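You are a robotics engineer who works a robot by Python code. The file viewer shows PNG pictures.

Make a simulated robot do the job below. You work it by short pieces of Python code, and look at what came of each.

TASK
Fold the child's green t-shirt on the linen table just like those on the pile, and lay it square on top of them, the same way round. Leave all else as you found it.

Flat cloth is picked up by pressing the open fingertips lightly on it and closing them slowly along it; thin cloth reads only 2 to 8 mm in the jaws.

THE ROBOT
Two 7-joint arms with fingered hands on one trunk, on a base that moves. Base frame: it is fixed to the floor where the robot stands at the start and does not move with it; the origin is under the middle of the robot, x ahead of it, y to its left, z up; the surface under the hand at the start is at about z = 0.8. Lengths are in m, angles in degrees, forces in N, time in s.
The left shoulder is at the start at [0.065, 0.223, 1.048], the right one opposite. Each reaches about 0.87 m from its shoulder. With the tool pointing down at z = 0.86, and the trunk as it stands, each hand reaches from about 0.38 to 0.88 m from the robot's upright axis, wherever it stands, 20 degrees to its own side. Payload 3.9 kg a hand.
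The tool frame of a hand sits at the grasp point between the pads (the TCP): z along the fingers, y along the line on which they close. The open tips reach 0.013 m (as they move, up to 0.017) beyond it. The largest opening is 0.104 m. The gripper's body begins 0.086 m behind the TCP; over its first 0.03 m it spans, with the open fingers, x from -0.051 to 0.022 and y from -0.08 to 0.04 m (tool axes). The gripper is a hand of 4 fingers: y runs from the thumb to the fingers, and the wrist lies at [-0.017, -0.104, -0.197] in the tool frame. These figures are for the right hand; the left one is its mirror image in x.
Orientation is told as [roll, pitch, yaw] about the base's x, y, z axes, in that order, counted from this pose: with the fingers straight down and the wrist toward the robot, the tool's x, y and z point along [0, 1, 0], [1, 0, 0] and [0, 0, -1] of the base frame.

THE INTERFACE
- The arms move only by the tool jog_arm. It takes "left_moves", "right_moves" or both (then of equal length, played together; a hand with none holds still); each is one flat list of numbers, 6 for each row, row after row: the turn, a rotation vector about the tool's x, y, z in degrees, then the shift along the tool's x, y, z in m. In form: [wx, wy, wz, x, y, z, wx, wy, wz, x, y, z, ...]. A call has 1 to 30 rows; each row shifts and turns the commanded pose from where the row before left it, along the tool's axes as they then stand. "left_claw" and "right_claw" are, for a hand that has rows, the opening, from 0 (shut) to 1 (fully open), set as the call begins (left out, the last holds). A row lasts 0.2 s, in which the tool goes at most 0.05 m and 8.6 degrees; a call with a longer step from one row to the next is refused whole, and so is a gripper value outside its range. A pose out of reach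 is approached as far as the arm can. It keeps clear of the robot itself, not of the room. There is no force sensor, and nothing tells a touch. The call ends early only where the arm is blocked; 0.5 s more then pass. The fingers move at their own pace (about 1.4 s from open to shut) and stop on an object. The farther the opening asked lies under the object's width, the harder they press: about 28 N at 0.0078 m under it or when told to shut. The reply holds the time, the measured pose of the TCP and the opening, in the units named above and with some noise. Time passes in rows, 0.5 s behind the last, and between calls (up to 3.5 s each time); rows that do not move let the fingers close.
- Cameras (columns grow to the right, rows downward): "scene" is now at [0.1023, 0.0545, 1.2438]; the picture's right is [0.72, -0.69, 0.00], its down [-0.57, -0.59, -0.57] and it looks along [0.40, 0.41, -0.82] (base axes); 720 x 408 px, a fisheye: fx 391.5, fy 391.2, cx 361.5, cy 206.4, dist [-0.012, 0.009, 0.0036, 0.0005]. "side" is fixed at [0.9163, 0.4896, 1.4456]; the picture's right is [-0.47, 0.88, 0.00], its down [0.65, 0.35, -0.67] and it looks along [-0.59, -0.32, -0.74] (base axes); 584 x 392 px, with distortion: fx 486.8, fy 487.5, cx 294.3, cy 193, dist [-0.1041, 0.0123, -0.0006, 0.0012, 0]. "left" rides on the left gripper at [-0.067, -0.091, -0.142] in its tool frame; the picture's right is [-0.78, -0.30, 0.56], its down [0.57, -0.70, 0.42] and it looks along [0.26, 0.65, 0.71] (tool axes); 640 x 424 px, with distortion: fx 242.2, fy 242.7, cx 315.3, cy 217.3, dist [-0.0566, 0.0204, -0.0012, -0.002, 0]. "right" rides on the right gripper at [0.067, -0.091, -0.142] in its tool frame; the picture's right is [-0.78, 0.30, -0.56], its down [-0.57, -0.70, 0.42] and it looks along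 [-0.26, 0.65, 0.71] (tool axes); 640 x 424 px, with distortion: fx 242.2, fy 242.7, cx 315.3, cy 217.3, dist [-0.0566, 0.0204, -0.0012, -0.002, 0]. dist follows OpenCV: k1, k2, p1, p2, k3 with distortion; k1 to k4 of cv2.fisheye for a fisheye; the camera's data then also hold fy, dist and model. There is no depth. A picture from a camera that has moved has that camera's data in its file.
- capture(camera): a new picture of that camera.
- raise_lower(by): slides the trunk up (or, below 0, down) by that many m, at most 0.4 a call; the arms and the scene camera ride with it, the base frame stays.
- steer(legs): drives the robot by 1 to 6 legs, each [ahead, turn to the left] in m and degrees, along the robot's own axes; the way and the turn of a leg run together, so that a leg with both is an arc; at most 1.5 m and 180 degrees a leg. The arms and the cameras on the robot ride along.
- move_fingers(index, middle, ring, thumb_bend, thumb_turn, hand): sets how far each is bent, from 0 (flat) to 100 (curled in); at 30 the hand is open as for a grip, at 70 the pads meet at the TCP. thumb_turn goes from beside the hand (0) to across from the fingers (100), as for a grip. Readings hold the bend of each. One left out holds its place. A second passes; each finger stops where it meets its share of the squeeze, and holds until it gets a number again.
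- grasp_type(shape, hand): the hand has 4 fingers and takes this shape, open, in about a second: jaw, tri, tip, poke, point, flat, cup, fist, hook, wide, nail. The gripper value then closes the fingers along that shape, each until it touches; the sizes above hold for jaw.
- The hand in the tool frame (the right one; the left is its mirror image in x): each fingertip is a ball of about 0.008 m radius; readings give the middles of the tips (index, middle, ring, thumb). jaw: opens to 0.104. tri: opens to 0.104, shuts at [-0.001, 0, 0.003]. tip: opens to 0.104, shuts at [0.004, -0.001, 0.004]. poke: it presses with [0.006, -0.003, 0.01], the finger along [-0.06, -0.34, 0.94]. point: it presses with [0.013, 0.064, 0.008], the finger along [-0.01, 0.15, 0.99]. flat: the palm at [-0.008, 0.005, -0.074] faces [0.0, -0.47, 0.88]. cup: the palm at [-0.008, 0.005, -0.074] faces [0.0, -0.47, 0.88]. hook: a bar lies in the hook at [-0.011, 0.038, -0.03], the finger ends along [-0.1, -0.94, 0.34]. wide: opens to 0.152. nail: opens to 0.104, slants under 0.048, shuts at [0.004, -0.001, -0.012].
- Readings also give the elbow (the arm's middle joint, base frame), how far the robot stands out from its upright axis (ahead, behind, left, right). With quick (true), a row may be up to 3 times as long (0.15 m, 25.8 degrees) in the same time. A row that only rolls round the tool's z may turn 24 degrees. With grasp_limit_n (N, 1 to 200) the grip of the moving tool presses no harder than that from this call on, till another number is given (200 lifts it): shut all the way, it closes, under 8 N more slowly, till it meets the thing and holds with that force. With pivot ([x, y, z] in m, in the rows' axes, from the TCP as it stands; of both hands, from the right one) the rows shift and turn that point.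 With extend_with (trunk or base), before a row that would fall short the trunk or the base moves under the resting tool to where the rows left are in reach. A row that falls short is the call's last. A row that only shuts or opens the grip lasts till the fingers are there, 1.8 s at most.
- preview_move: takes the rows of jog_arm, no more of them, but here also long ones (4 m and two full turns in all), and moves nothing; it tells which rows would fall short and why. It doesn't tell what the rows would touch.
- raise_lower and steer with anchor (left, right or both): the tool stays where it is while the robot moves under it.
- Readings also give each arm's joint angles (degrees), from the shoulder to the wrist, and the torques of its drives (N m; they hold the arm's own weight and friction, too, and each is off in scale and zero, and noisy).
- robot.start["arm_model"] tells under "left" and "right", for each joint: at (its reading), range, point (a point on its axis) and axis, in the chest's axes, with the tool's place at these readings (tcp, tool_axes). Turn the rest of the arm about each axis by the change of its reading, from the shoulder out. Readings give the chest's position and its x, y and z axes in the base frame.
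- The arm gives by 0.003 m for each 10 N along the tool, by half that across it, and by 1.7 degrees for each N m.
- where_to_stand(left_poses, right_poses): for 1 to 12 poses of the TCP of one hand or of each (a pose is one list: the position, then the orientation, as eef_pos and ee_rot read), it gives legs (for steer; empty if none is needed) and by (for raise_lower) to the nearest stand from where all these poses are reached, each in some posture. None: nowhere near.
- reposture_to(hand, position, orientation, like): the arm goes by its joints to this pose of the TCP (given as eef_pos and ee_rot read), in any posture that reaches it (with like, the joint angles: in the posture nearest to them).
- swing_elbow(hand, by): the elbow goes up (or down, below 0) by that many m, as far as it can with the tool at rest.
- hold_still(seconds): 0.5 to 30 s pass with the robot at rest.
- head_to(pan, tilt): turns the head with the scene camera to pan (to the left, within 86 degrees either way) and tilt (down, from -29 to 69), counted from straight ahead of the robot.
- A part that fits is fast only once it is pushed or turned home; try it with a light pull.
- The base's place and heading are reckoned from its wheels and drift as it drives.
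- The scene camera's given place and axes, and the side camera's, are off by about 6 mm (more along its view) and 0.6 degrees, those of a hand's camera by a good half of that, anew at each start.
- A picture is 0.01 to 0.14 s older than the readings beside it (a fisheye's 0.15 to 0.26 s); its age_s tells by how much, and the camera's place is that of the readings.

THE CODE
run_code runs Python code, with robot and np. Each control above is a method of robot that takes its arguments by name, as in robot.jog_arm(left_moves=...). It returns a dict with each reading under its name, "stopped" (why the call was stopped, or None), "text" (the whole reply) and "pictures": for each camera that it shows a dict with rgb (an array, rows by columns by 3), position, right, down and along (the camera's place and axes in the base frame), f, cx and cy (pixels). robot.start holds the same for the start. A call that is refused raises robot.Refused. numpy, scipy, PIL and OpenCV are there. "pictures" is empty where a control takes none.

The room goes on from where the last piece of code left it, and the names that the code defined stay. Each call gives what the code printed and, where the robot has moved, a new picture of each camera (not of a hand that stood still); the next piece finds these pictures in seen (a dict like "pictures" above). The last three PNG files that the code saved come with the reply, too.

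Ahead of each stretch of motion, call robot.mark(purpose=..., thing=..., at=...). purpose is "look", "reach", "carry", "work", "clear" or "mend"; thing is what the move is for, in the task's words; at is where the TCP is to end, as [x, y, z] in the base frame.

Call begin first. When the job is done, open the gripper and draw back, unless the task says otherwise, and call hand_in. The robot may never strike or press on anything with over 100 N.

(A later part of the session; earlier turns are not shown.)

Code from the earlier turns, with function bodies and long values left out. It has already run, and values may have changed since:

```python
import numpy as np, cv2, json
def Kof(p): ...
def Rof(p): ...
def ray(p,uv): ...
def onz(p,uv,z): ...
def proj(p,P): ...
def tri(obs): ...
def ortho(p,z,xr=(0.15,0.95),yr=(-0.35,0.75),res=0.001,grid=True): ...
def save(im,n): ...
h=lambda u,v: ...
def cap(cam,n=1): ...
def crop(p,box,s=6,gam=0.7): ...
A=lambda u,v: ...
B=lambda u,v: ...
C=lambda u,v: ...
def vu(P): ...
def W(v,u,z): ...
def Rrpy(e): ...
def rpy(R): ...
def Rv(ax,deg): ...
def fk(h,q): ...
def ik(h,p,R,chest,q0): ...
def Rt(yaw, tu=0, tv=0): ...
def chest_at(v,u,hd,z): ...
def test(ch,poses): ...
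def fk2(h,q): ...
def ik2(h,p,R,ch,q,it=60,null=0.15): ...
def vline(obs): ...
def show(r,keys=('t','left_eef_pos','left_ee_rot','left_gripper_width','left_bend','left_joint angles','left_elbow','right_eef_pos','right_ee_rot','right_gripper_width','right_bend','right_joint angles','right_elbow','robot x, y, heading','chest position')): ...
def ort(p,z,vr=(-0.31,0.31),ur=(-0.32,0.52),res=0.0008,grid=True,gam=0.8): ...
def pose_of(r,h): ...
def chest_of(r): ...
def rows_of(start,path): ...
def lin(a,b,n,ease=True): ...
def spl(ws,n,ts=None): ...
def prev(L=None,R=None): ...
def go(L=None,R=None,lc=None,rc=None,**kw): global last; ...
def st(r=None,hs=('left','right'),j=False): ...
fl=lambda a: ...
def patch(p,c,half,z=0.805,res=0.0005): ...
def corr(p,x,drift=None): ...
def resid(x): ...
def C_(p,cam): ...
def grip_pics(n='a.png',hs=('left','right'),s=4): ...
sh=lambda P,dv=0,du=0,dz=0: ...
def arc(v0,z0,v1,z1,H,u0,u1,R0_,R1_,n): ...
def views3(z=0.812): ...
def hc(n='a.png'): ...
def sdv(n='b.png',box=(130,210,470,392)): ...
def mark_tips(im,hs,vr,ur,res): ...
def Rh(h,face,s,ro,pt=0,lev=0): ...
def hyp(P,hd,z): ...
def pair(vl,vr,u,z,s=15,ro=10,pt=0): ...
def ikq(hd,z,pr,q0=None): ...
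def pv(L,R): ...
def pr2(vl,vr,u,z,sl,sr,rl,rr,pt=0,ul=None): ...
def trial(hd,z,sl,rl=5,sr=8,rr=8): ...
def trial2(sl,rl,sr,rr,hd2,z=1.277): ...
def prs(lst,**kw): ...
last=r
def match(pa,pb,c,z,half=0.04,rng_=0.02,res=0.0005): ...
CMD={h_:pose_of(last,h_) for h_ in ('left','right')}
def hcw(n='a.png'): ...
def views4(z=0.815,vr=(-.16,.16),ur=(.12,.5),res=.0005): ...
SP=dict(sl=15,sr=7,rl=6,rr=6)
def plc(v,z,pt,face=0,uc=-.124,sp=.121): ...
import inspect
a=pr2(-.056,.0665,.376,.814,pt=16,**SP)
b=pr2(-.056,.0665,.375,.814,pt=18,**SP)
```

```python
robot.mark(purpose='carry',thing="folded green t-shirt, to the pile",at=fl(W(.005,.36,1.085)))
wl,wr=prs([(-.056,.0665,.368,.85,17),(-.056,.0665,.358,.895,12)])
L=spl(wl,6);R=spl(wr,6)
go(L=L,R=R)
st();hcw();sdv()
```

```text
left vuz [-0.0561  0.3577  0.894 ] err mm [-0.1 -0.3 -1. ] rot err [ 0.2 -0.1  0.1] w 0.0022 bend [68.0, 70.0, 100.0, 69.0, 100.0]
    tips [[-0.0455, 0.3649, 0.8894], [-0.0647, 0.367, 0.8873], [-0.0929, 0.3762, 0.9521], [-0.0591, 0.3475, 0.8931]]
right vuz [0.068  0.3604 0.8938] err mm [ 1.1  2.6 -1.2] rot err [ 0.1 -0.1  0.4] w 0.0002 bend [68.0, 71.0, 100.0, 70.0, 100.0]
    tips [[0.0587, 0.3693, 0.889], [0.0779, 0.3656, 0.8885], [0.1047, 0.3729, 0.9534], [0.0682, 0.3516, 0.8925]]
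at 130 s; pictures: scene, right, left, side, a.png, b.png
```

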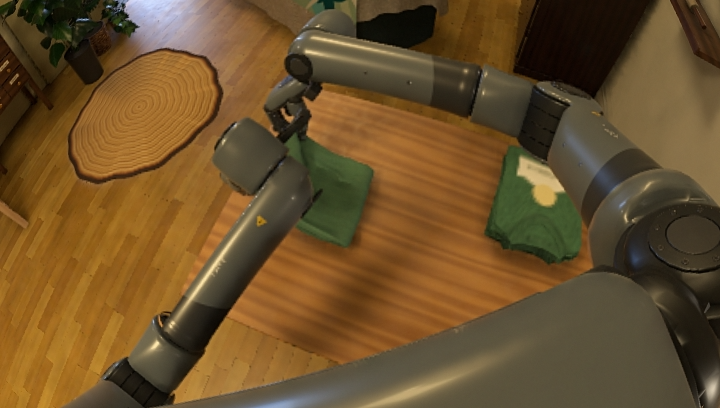

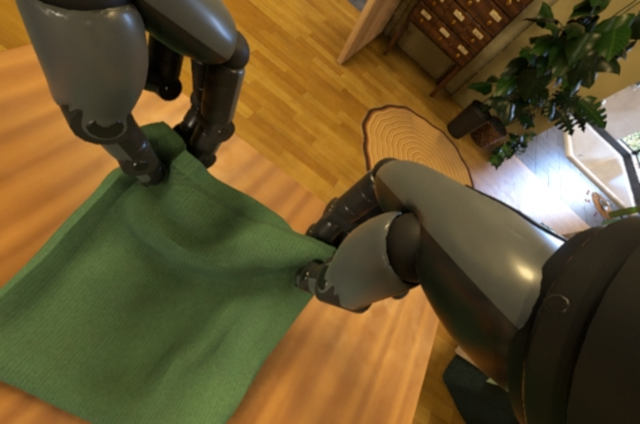

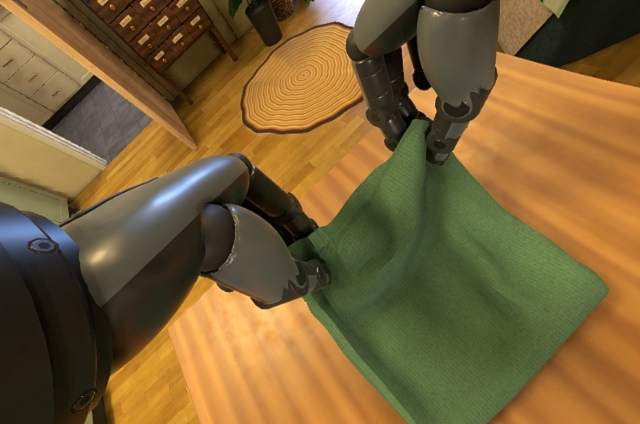

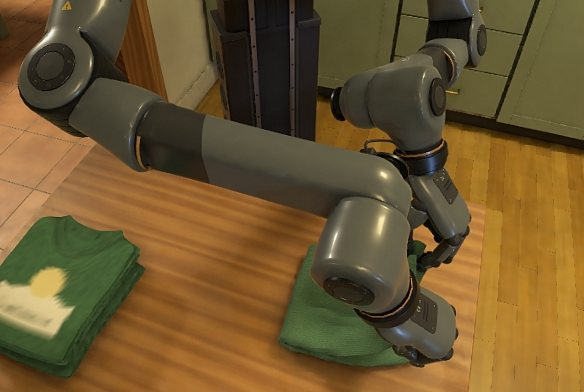

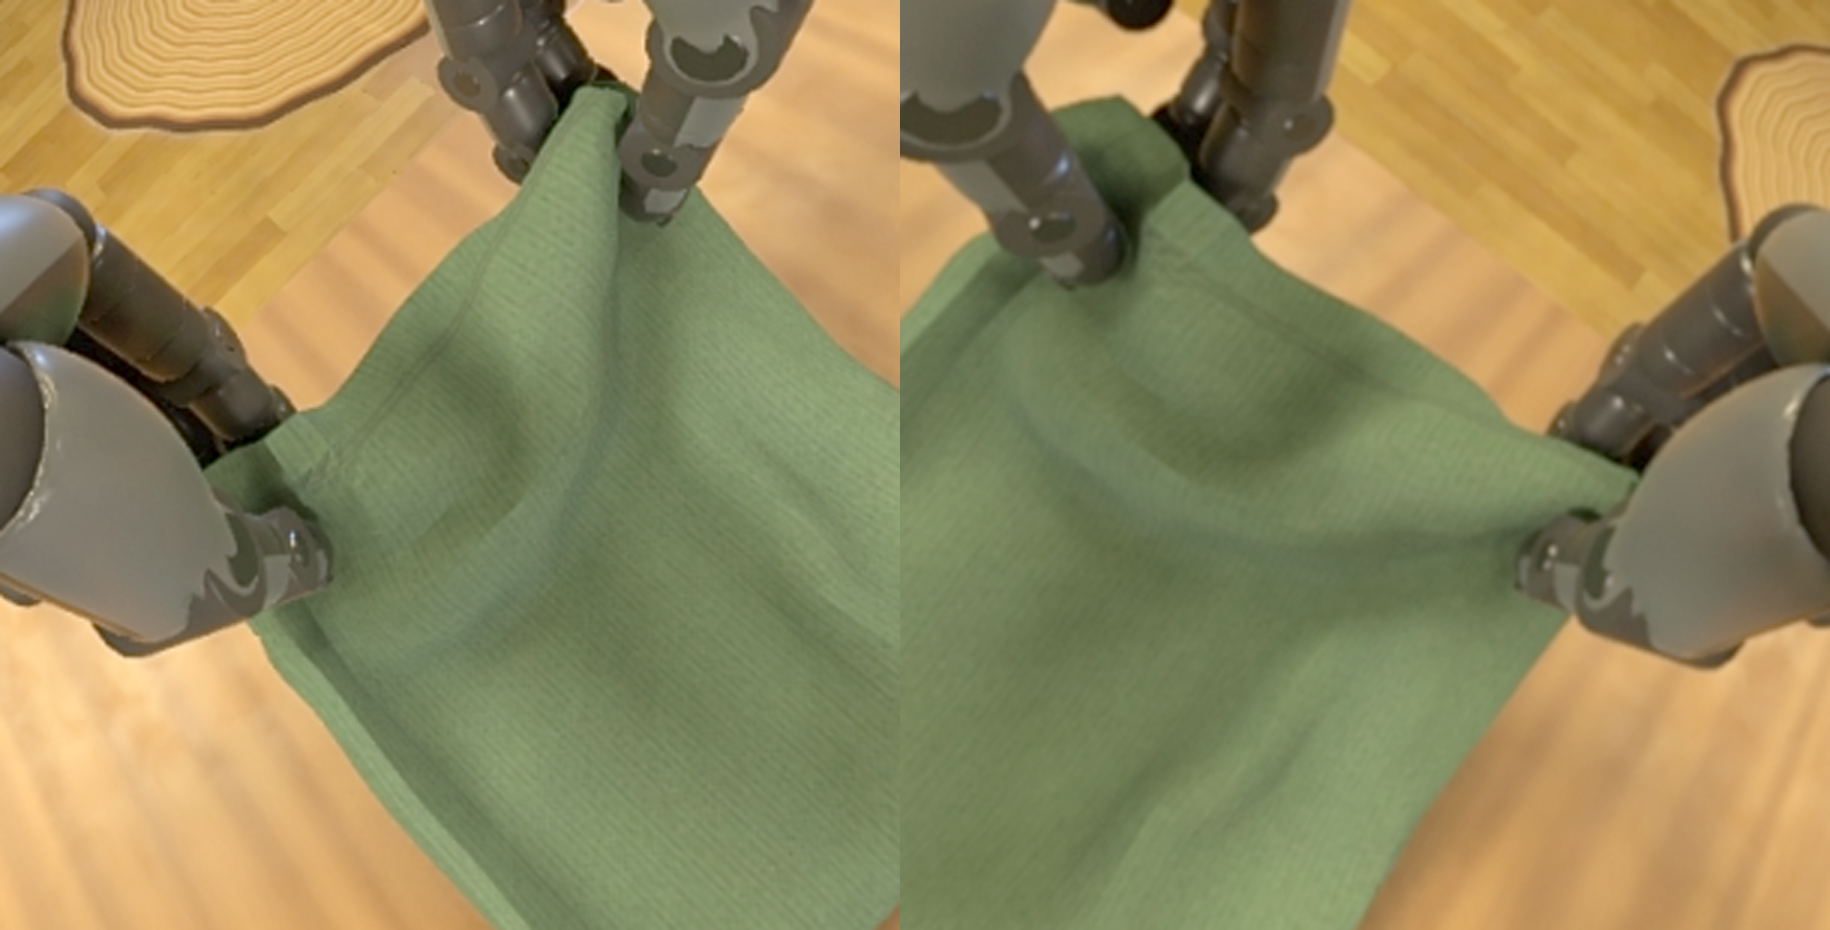

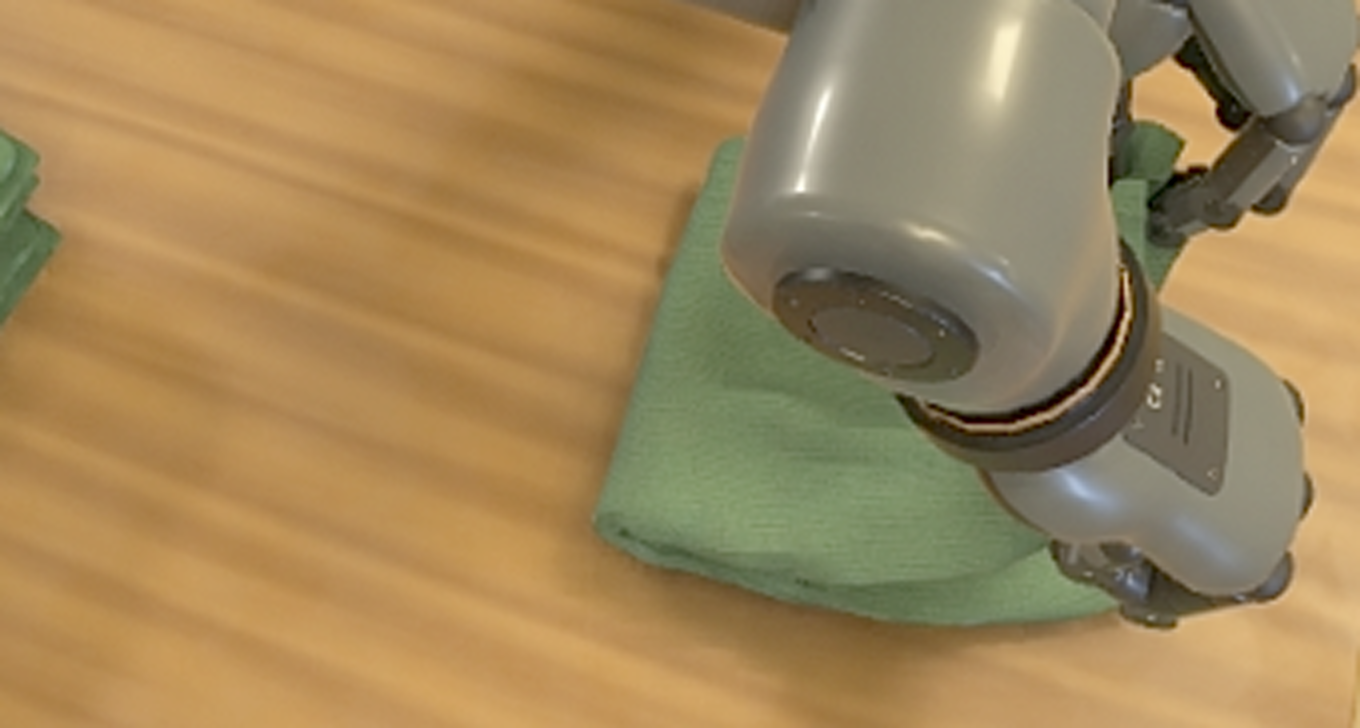

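```python
wl,wr=prs([(-.056,.0665,.34,.945,6),(-.056,.0665,.335,1.0,0),(-.056,.0665,.345,1.045,0),(-.056,.0665,.35,1.085,0)])
L=spl(wl,13);R=spl(wr,13)
pv(L,R)
```

```text
['every row is in reach']
at 130 s; pictures: scene, side
```

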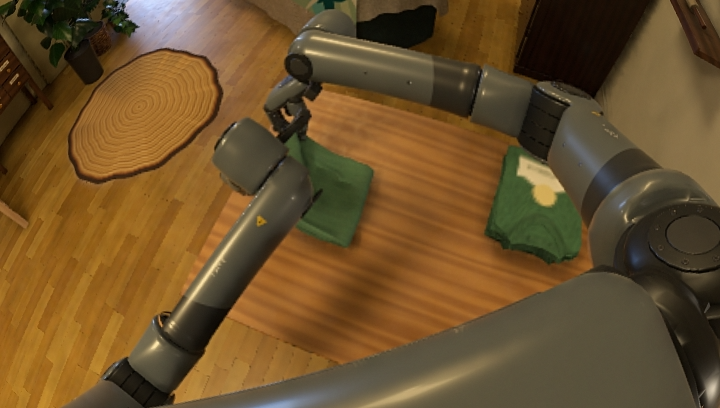

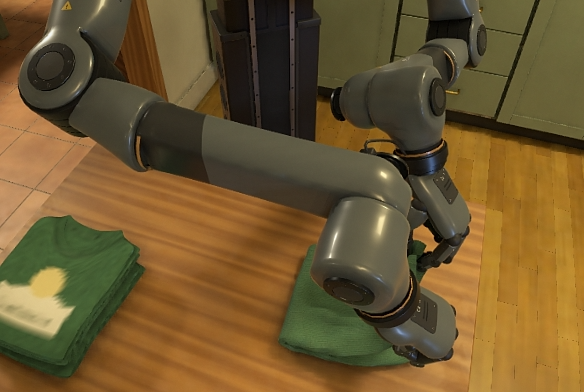

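```python
go(L=L[:5],R=R[:5])
st();hcw();sdv(box=(230,180,520,392))
```

```text
left vuz [-0.0539  0.3355  0.9715] err mm [ 2.3 -0.9  1.4] rot err [-0.2 -0.2  0.2] w 0.0023 bend [68.0, 70.0, 100.0, 69.0, 100.0]
    tips [[-0.0433, 0.3433, 0.9681], [-0.0618, 0.346, 0.9651], [-0.0909, 0.3447, 1.0317], [-0.0569, 0.3256, 0.969]]
right vuz [0.0635 0.3385 0.9679] err mm [-3.2  1.2 -2.2] rot err [-0.1 -0.2  0.2] w 0.0002 bend [68.0, 71.0, 100.0, 70.0, 100.0]
    tips [[0.0542, 0.348, 0.9646], [0.0734, 0.3444, 0.9635], [0.1002, 0.3416, 1.0287], [0.0638, 0.33, 0.9652]]
at 133 s; pictures: scene, right, left, side, a.png, b.png
```

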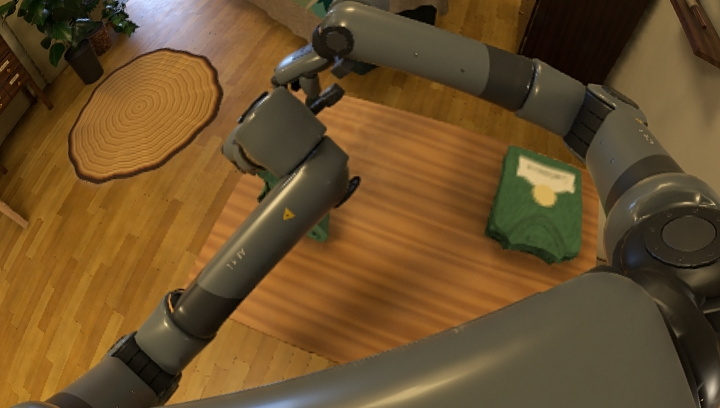

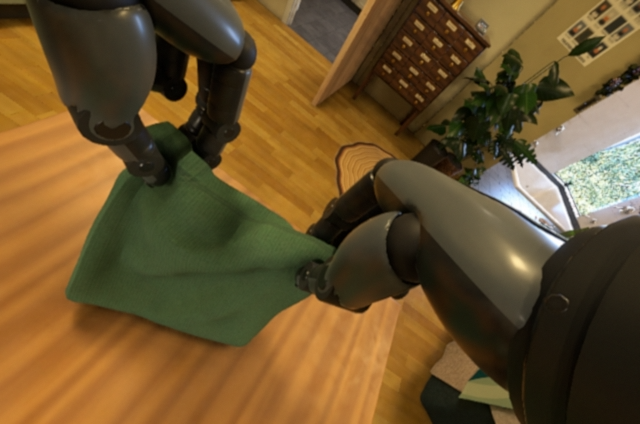

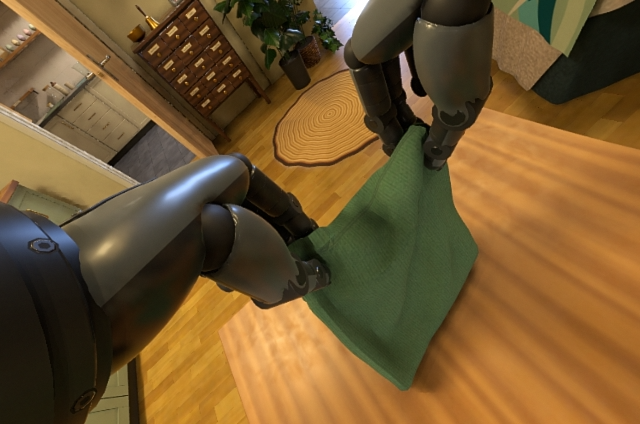

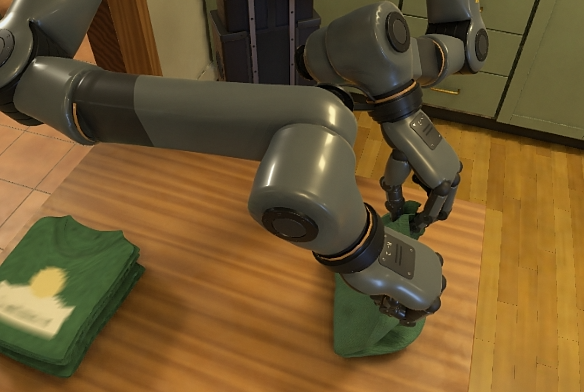

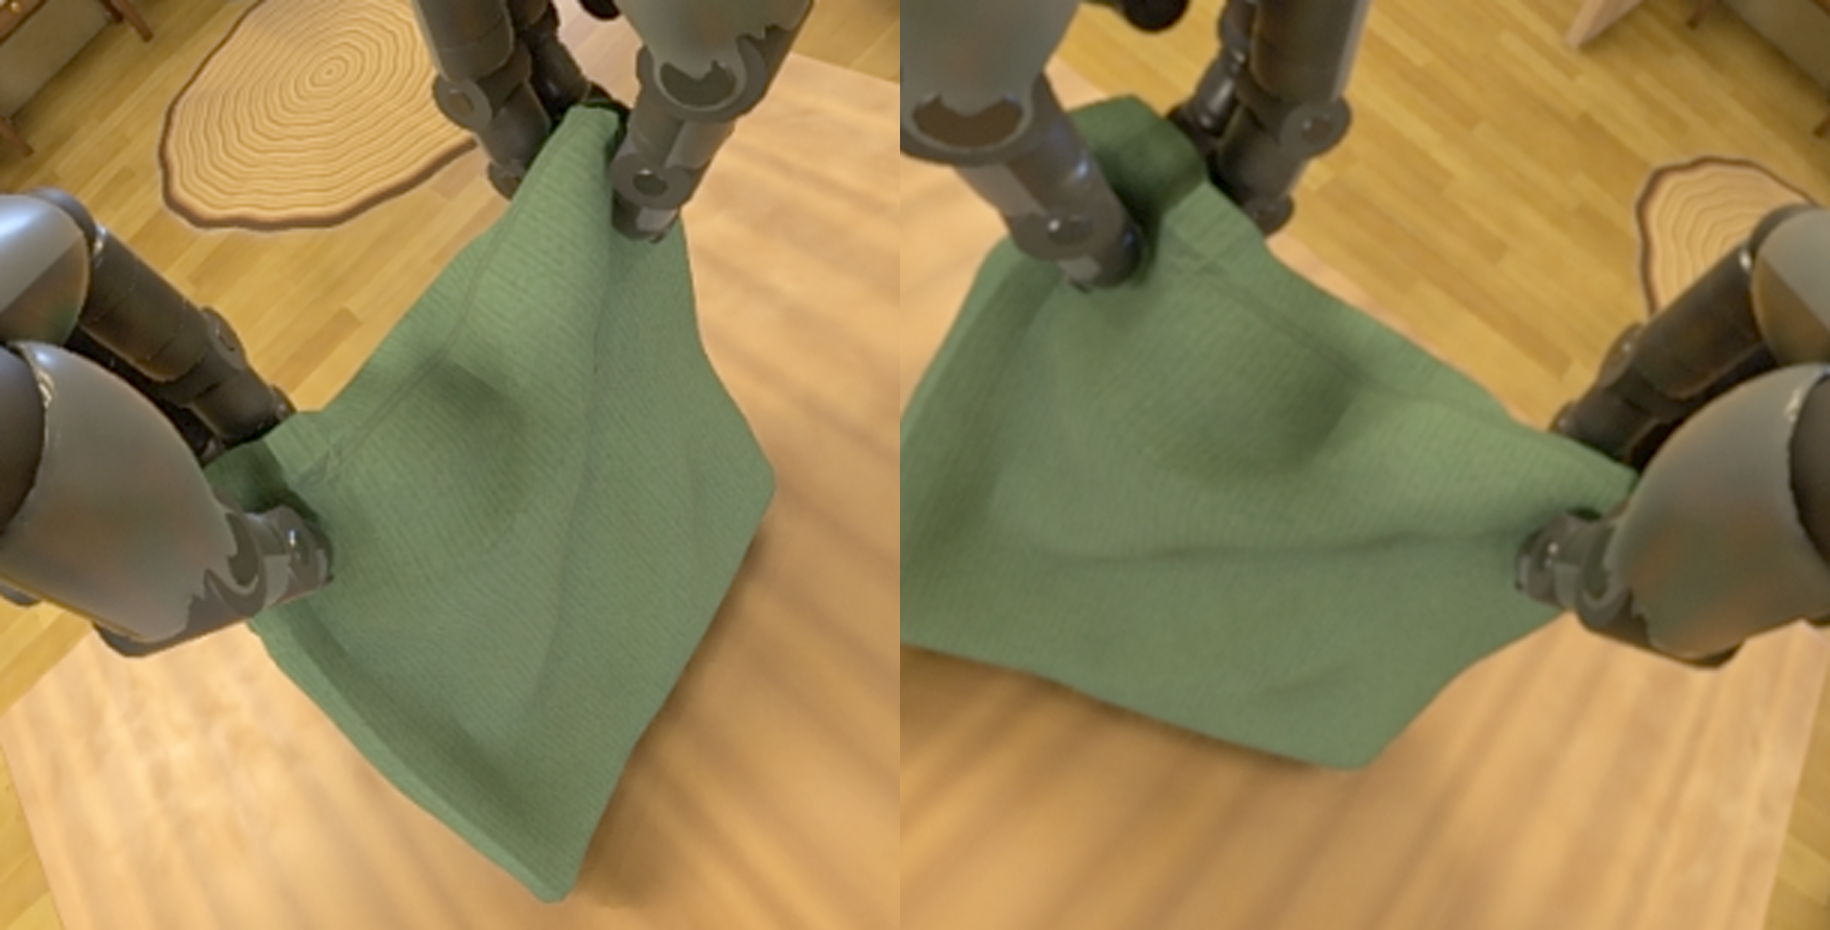

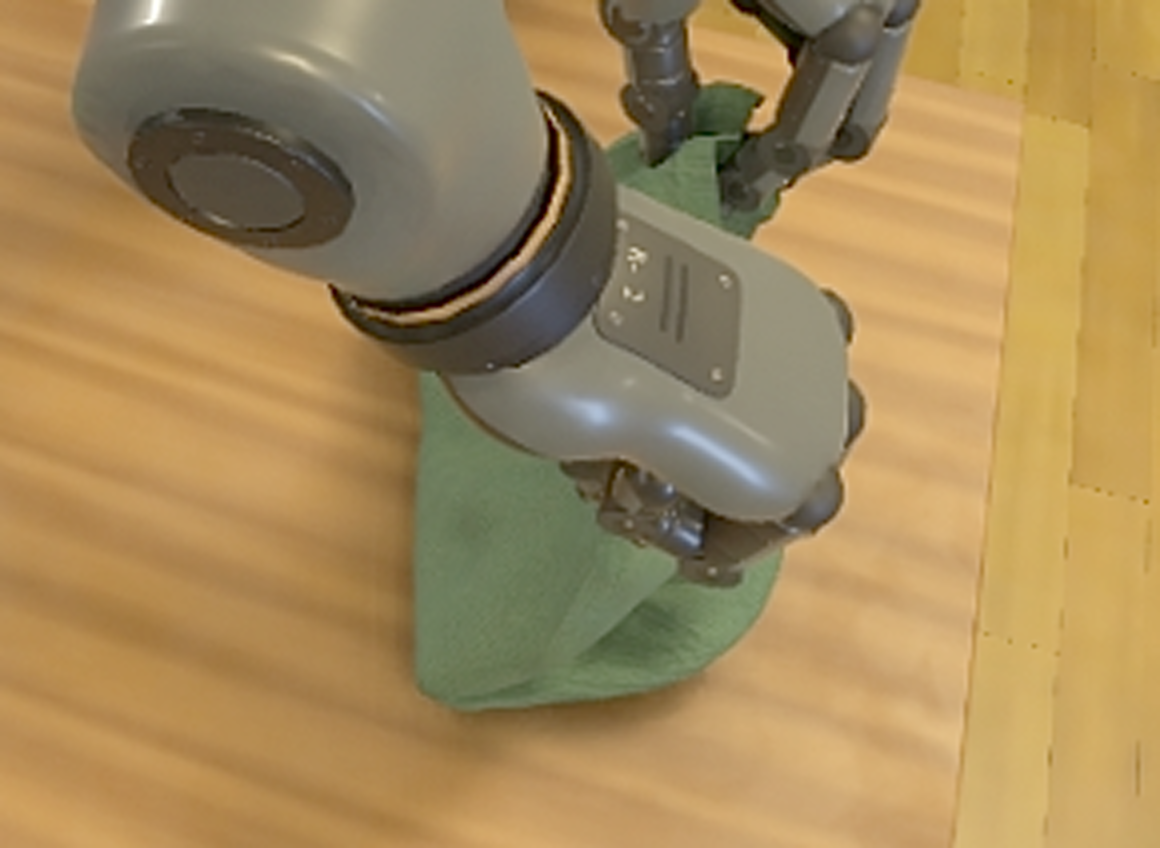

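```python
d_=C_(cap('side',4),'side');s_=C_(cap('scene',4),'scene');l_=C_(cap('left',3),'left');r_=C_(cap('right',3),'right')
save(crop(d_,(320,190,460,380),7,0.6),'a.png')
save(crop(s_,(220,120,380,270),7,0.6),'b.png')
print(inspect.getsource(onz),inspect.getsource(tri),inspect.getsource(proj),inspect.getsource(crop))
for px in [(425,325),(405,350),(343,357),(335,352)]:
    print(px,[np.r_[vu(onz(d_,px,z)),z].round(3).tolist() for z in (.80,.85,.9,.95)])
```

```text
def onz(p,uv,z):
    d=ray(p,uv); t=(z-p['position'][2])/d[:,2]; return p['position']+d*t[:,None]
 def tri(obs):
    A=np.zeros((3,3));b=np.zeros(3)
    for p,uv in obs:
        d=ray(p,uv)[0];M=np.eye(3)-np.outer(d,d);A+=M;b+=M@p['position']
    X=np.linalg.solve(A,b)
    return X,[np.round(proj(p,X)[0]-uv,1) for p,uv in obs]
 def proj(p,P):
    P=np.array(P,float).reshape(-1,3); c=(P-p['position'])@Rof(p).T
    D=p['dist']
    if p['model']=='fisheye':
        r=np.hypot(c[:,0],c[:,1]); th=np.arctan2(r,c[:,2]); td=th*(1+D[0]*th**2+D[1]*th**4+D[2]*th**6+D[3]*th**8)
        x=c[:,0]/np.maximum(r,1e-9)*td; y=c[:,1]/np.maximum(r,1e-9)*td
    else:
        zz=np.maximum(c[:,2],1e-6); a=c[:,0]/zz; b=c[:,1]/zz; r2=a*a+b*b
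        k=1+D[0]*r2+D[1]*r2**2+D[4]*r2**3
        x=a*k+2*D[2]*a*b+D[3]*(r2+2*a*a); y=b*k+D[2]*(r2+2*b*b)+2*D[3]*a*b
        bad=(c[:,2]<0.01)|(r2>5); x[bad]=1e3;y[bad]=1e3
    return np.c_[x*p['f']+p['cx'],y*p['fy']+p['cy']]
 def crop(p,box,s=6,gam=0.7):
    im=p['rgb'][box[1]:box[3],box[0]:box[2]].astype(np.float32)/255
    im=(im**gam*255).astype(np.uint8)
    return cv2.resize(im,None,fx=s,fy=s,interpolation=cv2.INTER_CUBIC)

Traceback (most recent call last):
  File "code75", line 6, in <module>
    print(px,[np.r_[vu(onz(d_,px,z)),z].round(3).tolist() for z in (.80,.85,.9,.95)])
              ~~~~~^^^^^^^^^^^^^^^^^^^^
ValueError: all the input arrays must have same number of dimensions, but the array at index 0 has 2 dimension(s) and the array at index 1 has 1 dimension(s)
at 133 s; pictures: a.png, b.png
```

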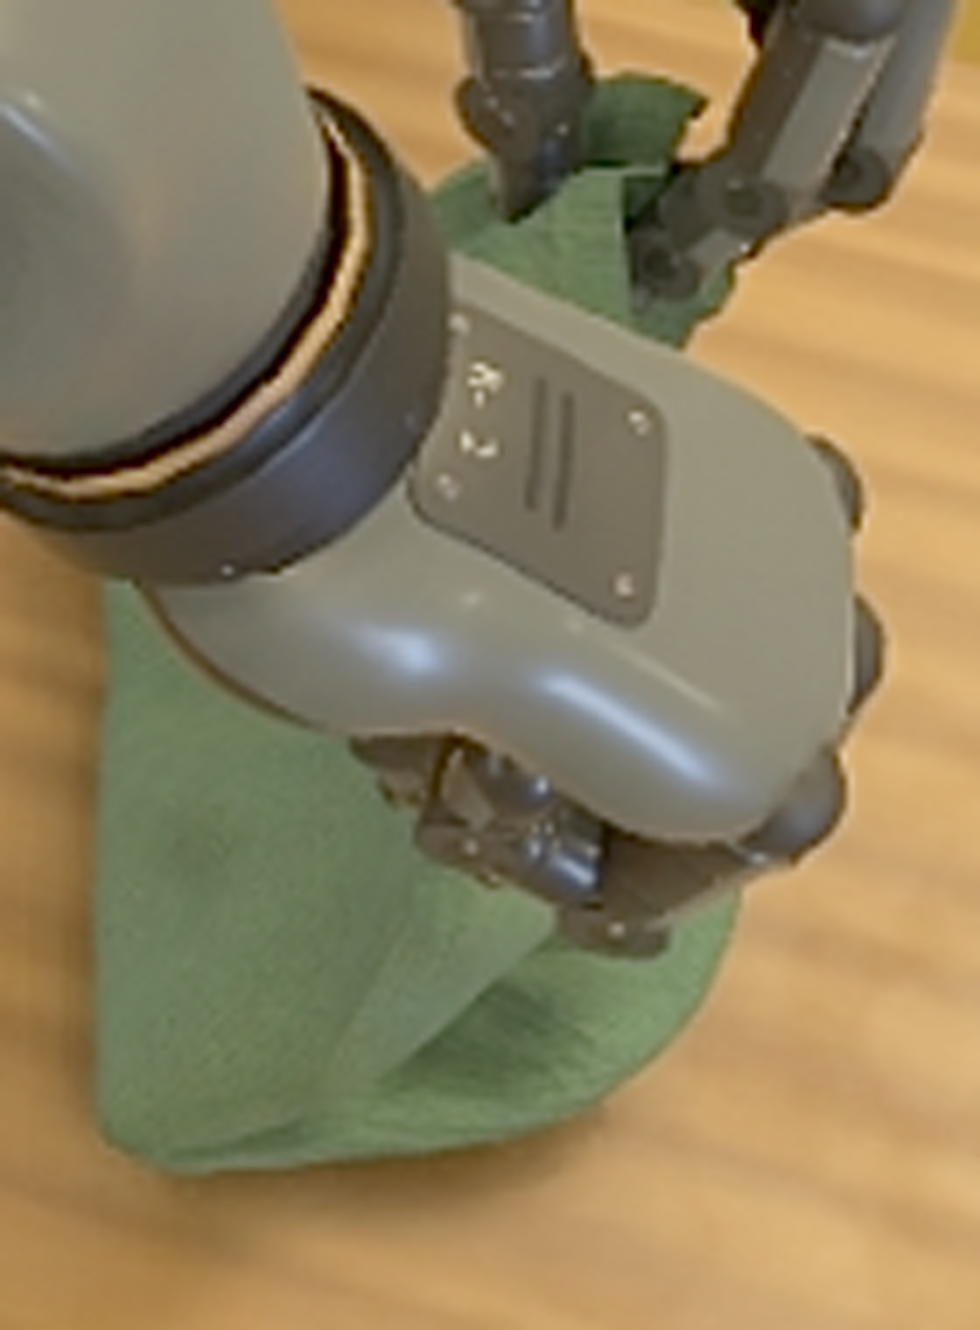

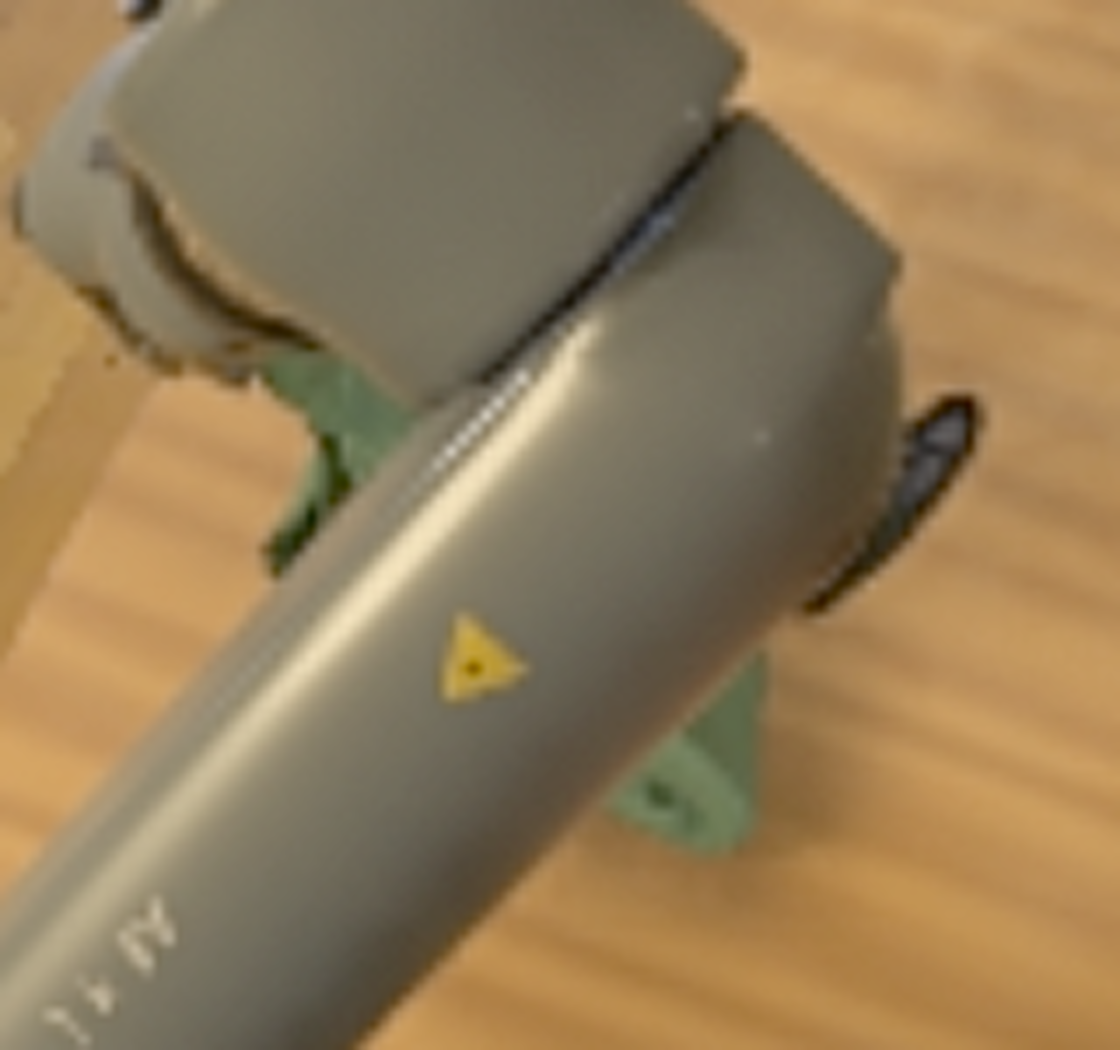

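```python
for px in [(425,318),(422,330),(405,350),(345,357),(335,352),(424,232)]:
    print(px,[np.r_[vu(onz(d_,px,z)[0]),z].round(3).tolist() for z in (.80,.85,.9,.95)])
print('side cam',vu(d_['position']),d_['position'][2])
for h in ('left','right'):
    p,R=pose_of(last,h);print(h,proj(d_,p).round(1),proj(s_,p).round(1))
for px in [(258,200),(265,185),(320,241),(328,238)]:
    print('scene',px,[np.r_[vu(onz(s_,px,z)[0]),z].round(3).tolist() for z in (.80,.85,.9,.95)])
X,e=tri([(l_,(407,390)),(r_,(68,296)),(s_,(325,239))]);print(vu(X),X[2],e)
X,e=tri([(l_,(478,250)),(r_,(243,345)),(d_,(337,353))]);print(vu(X),X[2],e)
```

```text
(425, 318) [[-0.028, 0.403, 0.8], [0.001, 0.398, 0.85], [0.031, 0.392, 0.9], [0.06, 0.387, 0.95]]
(422, 330) [[-0.008, 0.402, 0.8], [0.02, 0.397, 0.85], [0.048, 0.392, 0.9], [0.076, 0.386, 0.95]]
(405, 350) [[0.03, 0.384, 0.8], [0.055, 0.38, 0.85], [0.08, 0.376, 0.9], [0.105, 0.372, 0.95]]
(345, 357) [[0.066, 0.307, 0.8], [0.088, 0.309, 0.85], [0.111, 0.311, 0.9], [0.133, 0.313, 0.95]]
(335, 352) [[0.063, 0.292, 0.8], [0.086, 0.295, 0.85], [0.108, 0.298, 0.9], [0.131, 0.301, 0.95]]
(424, 232) [[-0.188, 0.377, 0.8], [-0.146, 0.374, 0.85], [-0.104, 0.37, 0.9], [-0.062, 0.367, 0.95]]
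side cam [0.35391277 0.33316329] 1.4452036010382383
left [[401.7 220.1]] [[273.1 166.2]]
right [[384.5 300.6]] [[302.2 113.6]]
scene (258, 200) [[-0.045, 0.412, 0.8], [-0.066, 0.389, 0.85], [-0.087, 0.365, 0.9], [-0.108, 0.341, 0.95]]
scene (265, 185) [[-0.008, 0.414, 0.8], [-0.032, 0.39, 0.85], [-0.055, 0.366, 0.9], [-0.079, 0.343, 0.95]]
scene (320, 241) [[-0.084, 0.26, 0.8], [-0.102, 0.248, 0.85], [-0.12, 0.235, 0.9], [-0.138, 0.223, 0.95]]
scene (328, 238) [[-0.073, 0.248, 0.8], [-0.092, 0.236, 0.85], [-0.111, 0.225, 0.9], [-0.13, 0.213, 0.95]]
[-0.08436213  0.24513061] 0.8225919061451125 [array([-2.9, -0.7]), array([0.9, 0.4]), array([ 1.3, -0.2])]
[0.07584502 0.29250373] 0.8235179482553281 [array([-2. , -1.7]), array([-0.5, -1.6]), array([-2.9,  0.2])]
at 133 s; pictures: none, as the robot has not moved
```

```python
def drawrays(pxs,src,dst,zs=np.arange(.80,.985,.02),s=2):
    im=crop(dst,(0,0,dst['rgb'].shape[1],dst['rgb'].shape[0]),s,.6).copy()
    cols=[(255,0,0),(0,0,255),(255,255,0),(255,0,255),(0,255,255),(255,255,255)]
    for px,c in zip(pxs,cols):
        for z in zs:
            q=proj(dst,onz(src,px,z)[0])[0]*s
            cv2.circle(im,(int(q[0]),int(q[1])),3,c,-1)
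            if abs(z*100%4)<.01 or abs(z*100%4-4)<.01: cv2.putText(im,'%d'%round(z*100),(int(q[0])+4,int(q[1])),0,.4,c,1)
    return im
pxs=[(425,318),(420,335),(405,348),(375,355),(424,230)]
save(drawrays(pxs,d_,l_),'a.png');save(drawrays(pxs,d_,r_),'b.png');save(drawrays(pxs,d_,s_,s=3)[200:900,500:1300],'c.png')
```

```text
at 133 s; pictures: a.png, b.png, c.png
```

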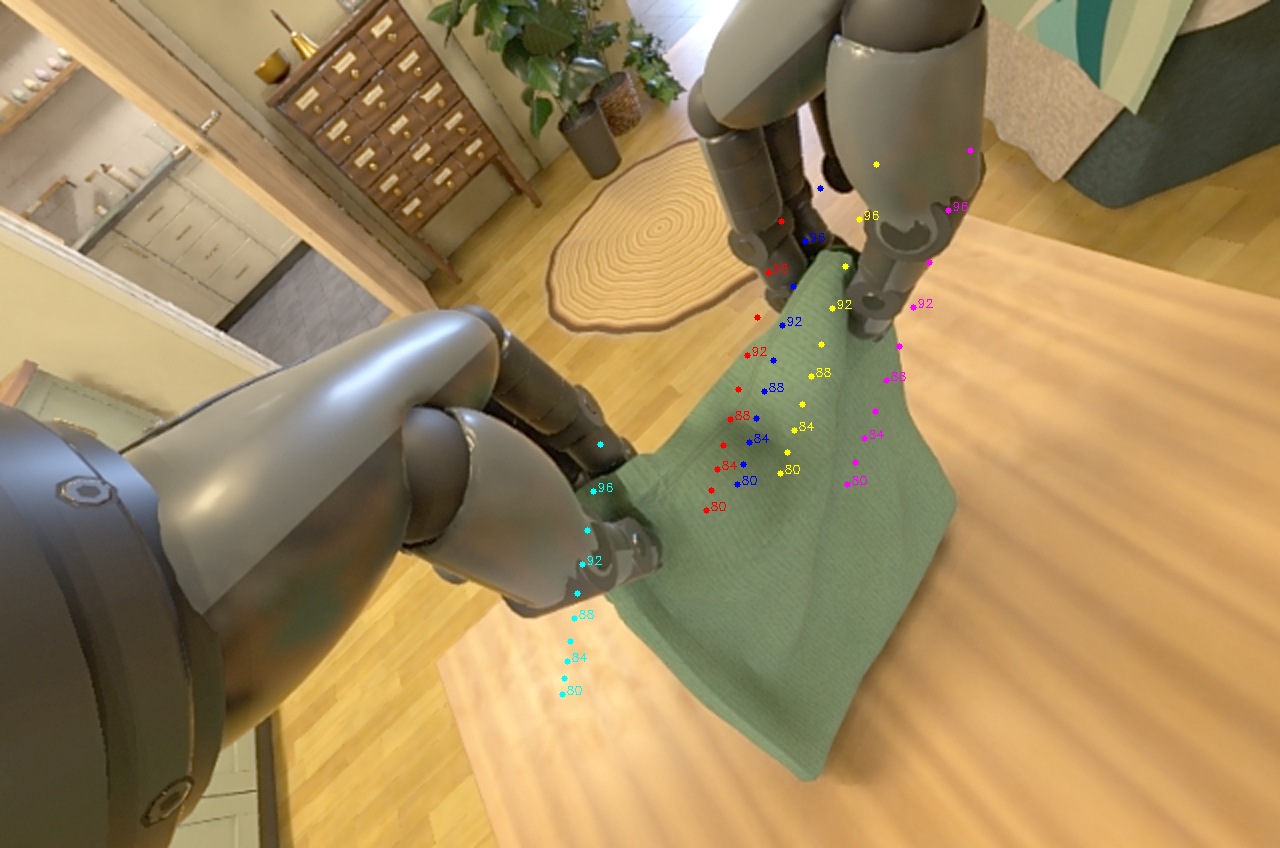

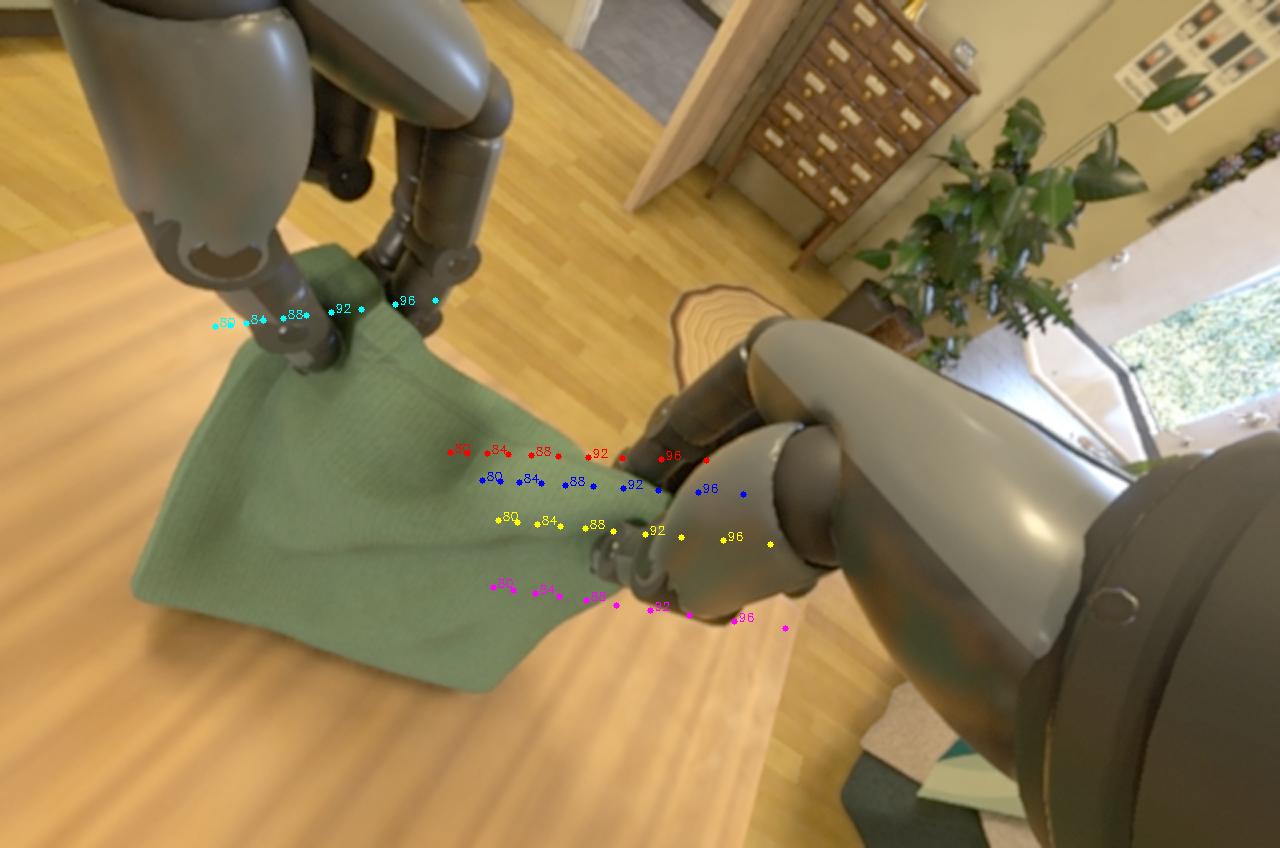

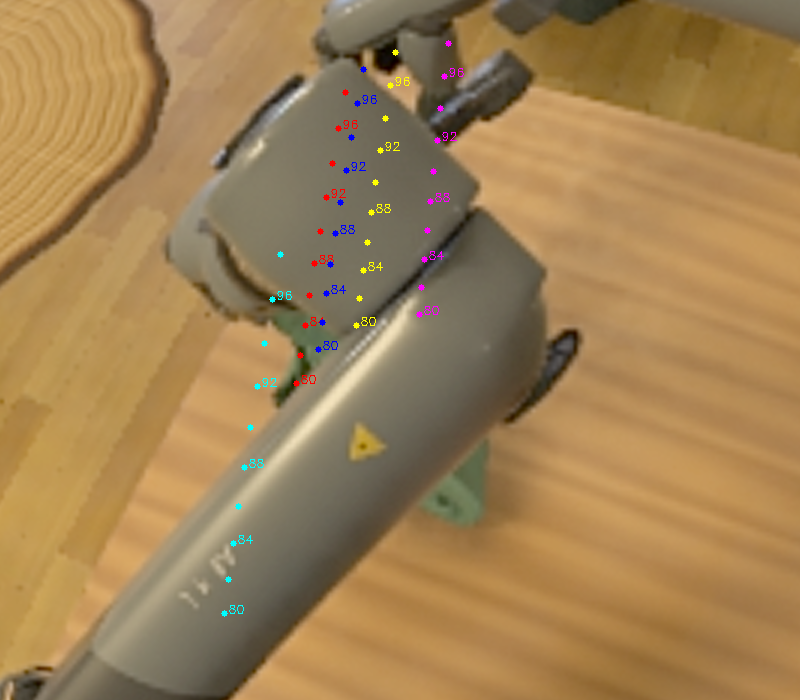

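```python
def occl(P,h,cam,X):
    p,R=P;sg=1 if h=='right' else -1
    t=np.linspace(0.0,1,150)[:,None];Q=((X+(cam-X)*t)-p)@R;Q[:,0]*=sg
    b1=(Q[:,0]>-.051)&(Q[:,0]<.025)&(Q[:,1]>-.05)&(Q[:,1]<.055)&(Q[:,2]>-.15)&(Q[:,2]<-.05)
    b2=(Q[:,0]>-.02)&(Q[:,0]<.02)&(Q[:,1]>-.03)&(Q[:,1]<.035)&(Q[:,2]>-.05)&(Q[:,2]<-.0)
    b3=np.linalg.norm(Q-np.array([-.017,-.104,-.197]),axis=1)<.065
    b4=np.linalg.norm(Q-np.array([-.017,-.05,-.15]),axis=1)<.045
    return (b1|b2|b3|b4).any()
def vis(v,u,z,face,pt):
    Pl,Pr=plc(v,z,pt,face,uc=u,sp=.1225)
    n=np.array([np.cos(np.radians(face)),np.sin(np.radians(face))]);lat=np.array([-n[1],n[0]])
    out=[]
    for dz,dn in [(-.015,.015),(-.035,.03),(-.06,.045)]:
        out.append(''.join('.' if any(occl(P,h,d_['position'],W(*(np.array([v,u])+lat*a+n*dn),z+dz)) for P,h in((Pl,'left'),(Pr,'right'))) else 'O' for a in np.linspace(.09,-.09,10)))
    return out
for c in [(.005,.337,.97,90,0),(.005,.337,.97,90,-20),(.005,.27,.975,70,-12),(.005,.25,.975,70,-15),(.005,.25,.975,90,-15),(.0,.28,.975,60,-10),(.0,.22,.975,60,-10)]:
    Pl,Pr=plc(c[0],c[2],c[4],c[3],uc=c[1],sp=.1225)
    print(c,vis(*c));pv(lin(CMD['left'],Pl,8),lin(CMD['right'],Pr,8))
```

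```text
(0.005, 0.337, 0.97, 90, 0) ['.........O', '........OO', '........OO']
    ['every row is in reach']
(0.005, 0.337, 0.97, 90, -20) ['.........O', '.O......OO', 'OOO....OOO']
    ['every row is in reach']
(0.005, 0.27, 0.975, 70, -12) ['..OOO....O', 'OOOOOOOOOO', 'OOOOOOOOOO']
    ['every row is in reach']
(0.005, 0.25, 0.975, 70, -15) ['..OOOO...O', 'OOOOOOOOOO', 'OOOOOOOOOO']
    ['every row is in reach']
(0.005, 0.25, 0.975, 90, -15) ['..O......O', 'OOOOO...OO', 'OOOOOOOOOO']
    ['every row is in reach']
(0.0, 0.28, 0.975, 60, -10) ['...OOO...O', 'OOOOOOOOOO', 'OOOOOOOOOO']
    ['every row is in reach']
(0.0, 0.22, 0.975, 60, -10) ['...OOO...O', 'OOOOOOOOOO', 'OOOOOOOOOO']
    ['every row is in reach']
at 133 s; pictures: scene, side
```

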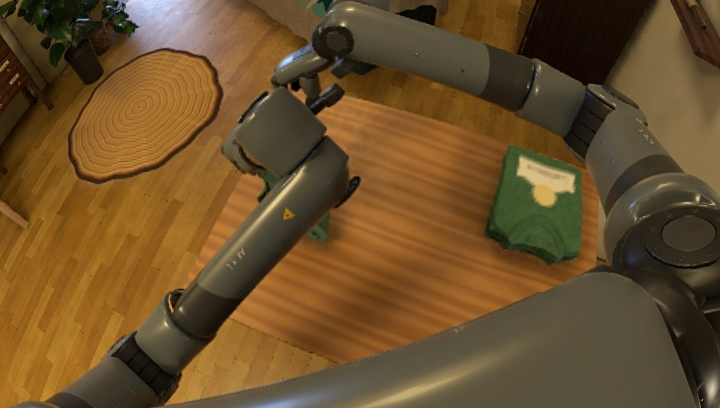

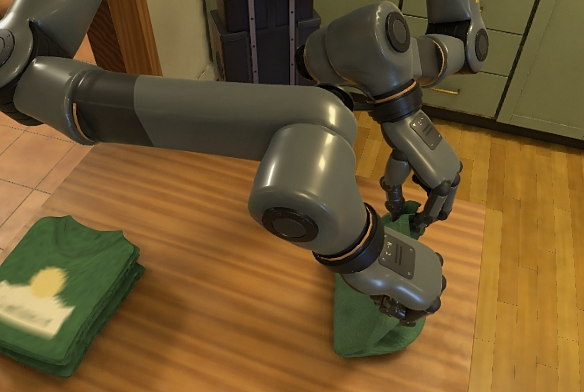

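```python
robot.mark(purpose='carry',thing="folded green t-shirt, to the pile",at=fl(W(.005,.27,.977)))
Pl,Pr=plc(.005,.977,-10,72,uc=.27,sp=.1225)
go(L=lin(CMD['left'],Pl,8),R=lin(CMD['right'],Pr,8))
st();d_=C_(cap('side',4),'side');s_=C_(cap('scene',4),'scene');l_=C_(cap('left',3),'left');r_=C_(cap('right',3),'right')
save(crop(d_,(260,190,440,380),6,0.6),'a.png')
save(crop(s_,(240,100,420,270),6,0.6),'b.png')
```

```text
left vuz [-0.0532  0.2886  0.9765] err mm [ 0.1 -0.4 -0.5] rot err [-0.2 -0.2  0.1] w 0.0025 bend [68.0, 70.0, 100.0, 69.0, 100.0]
    tips [[-0.0405, 0.2933, 0.9751], [-0.0569, 0.3018, 0.9743], [-0.09, 0.2952, 1.0371], [-0.0576, 0.2806, 0.9709]]
right vuz [0.0611 0.2506 0.9757] err mm [-2.  -0.8 -1.3] rot err [-0.1 -0.1 -0.2] w 0.0002 bend [68.0, 71.0, 100.0, 70.0, 100.0]
    tips [[0.0553, 0.2629, 0.9746], [0.0726, 0.2541, 0.9728], [0.0928, 0.2291, 1.0357], [0.0591, 0.2432, 0.9711]]
at 135 s; pictures: scene, right, left, side, a.png, b.png
```

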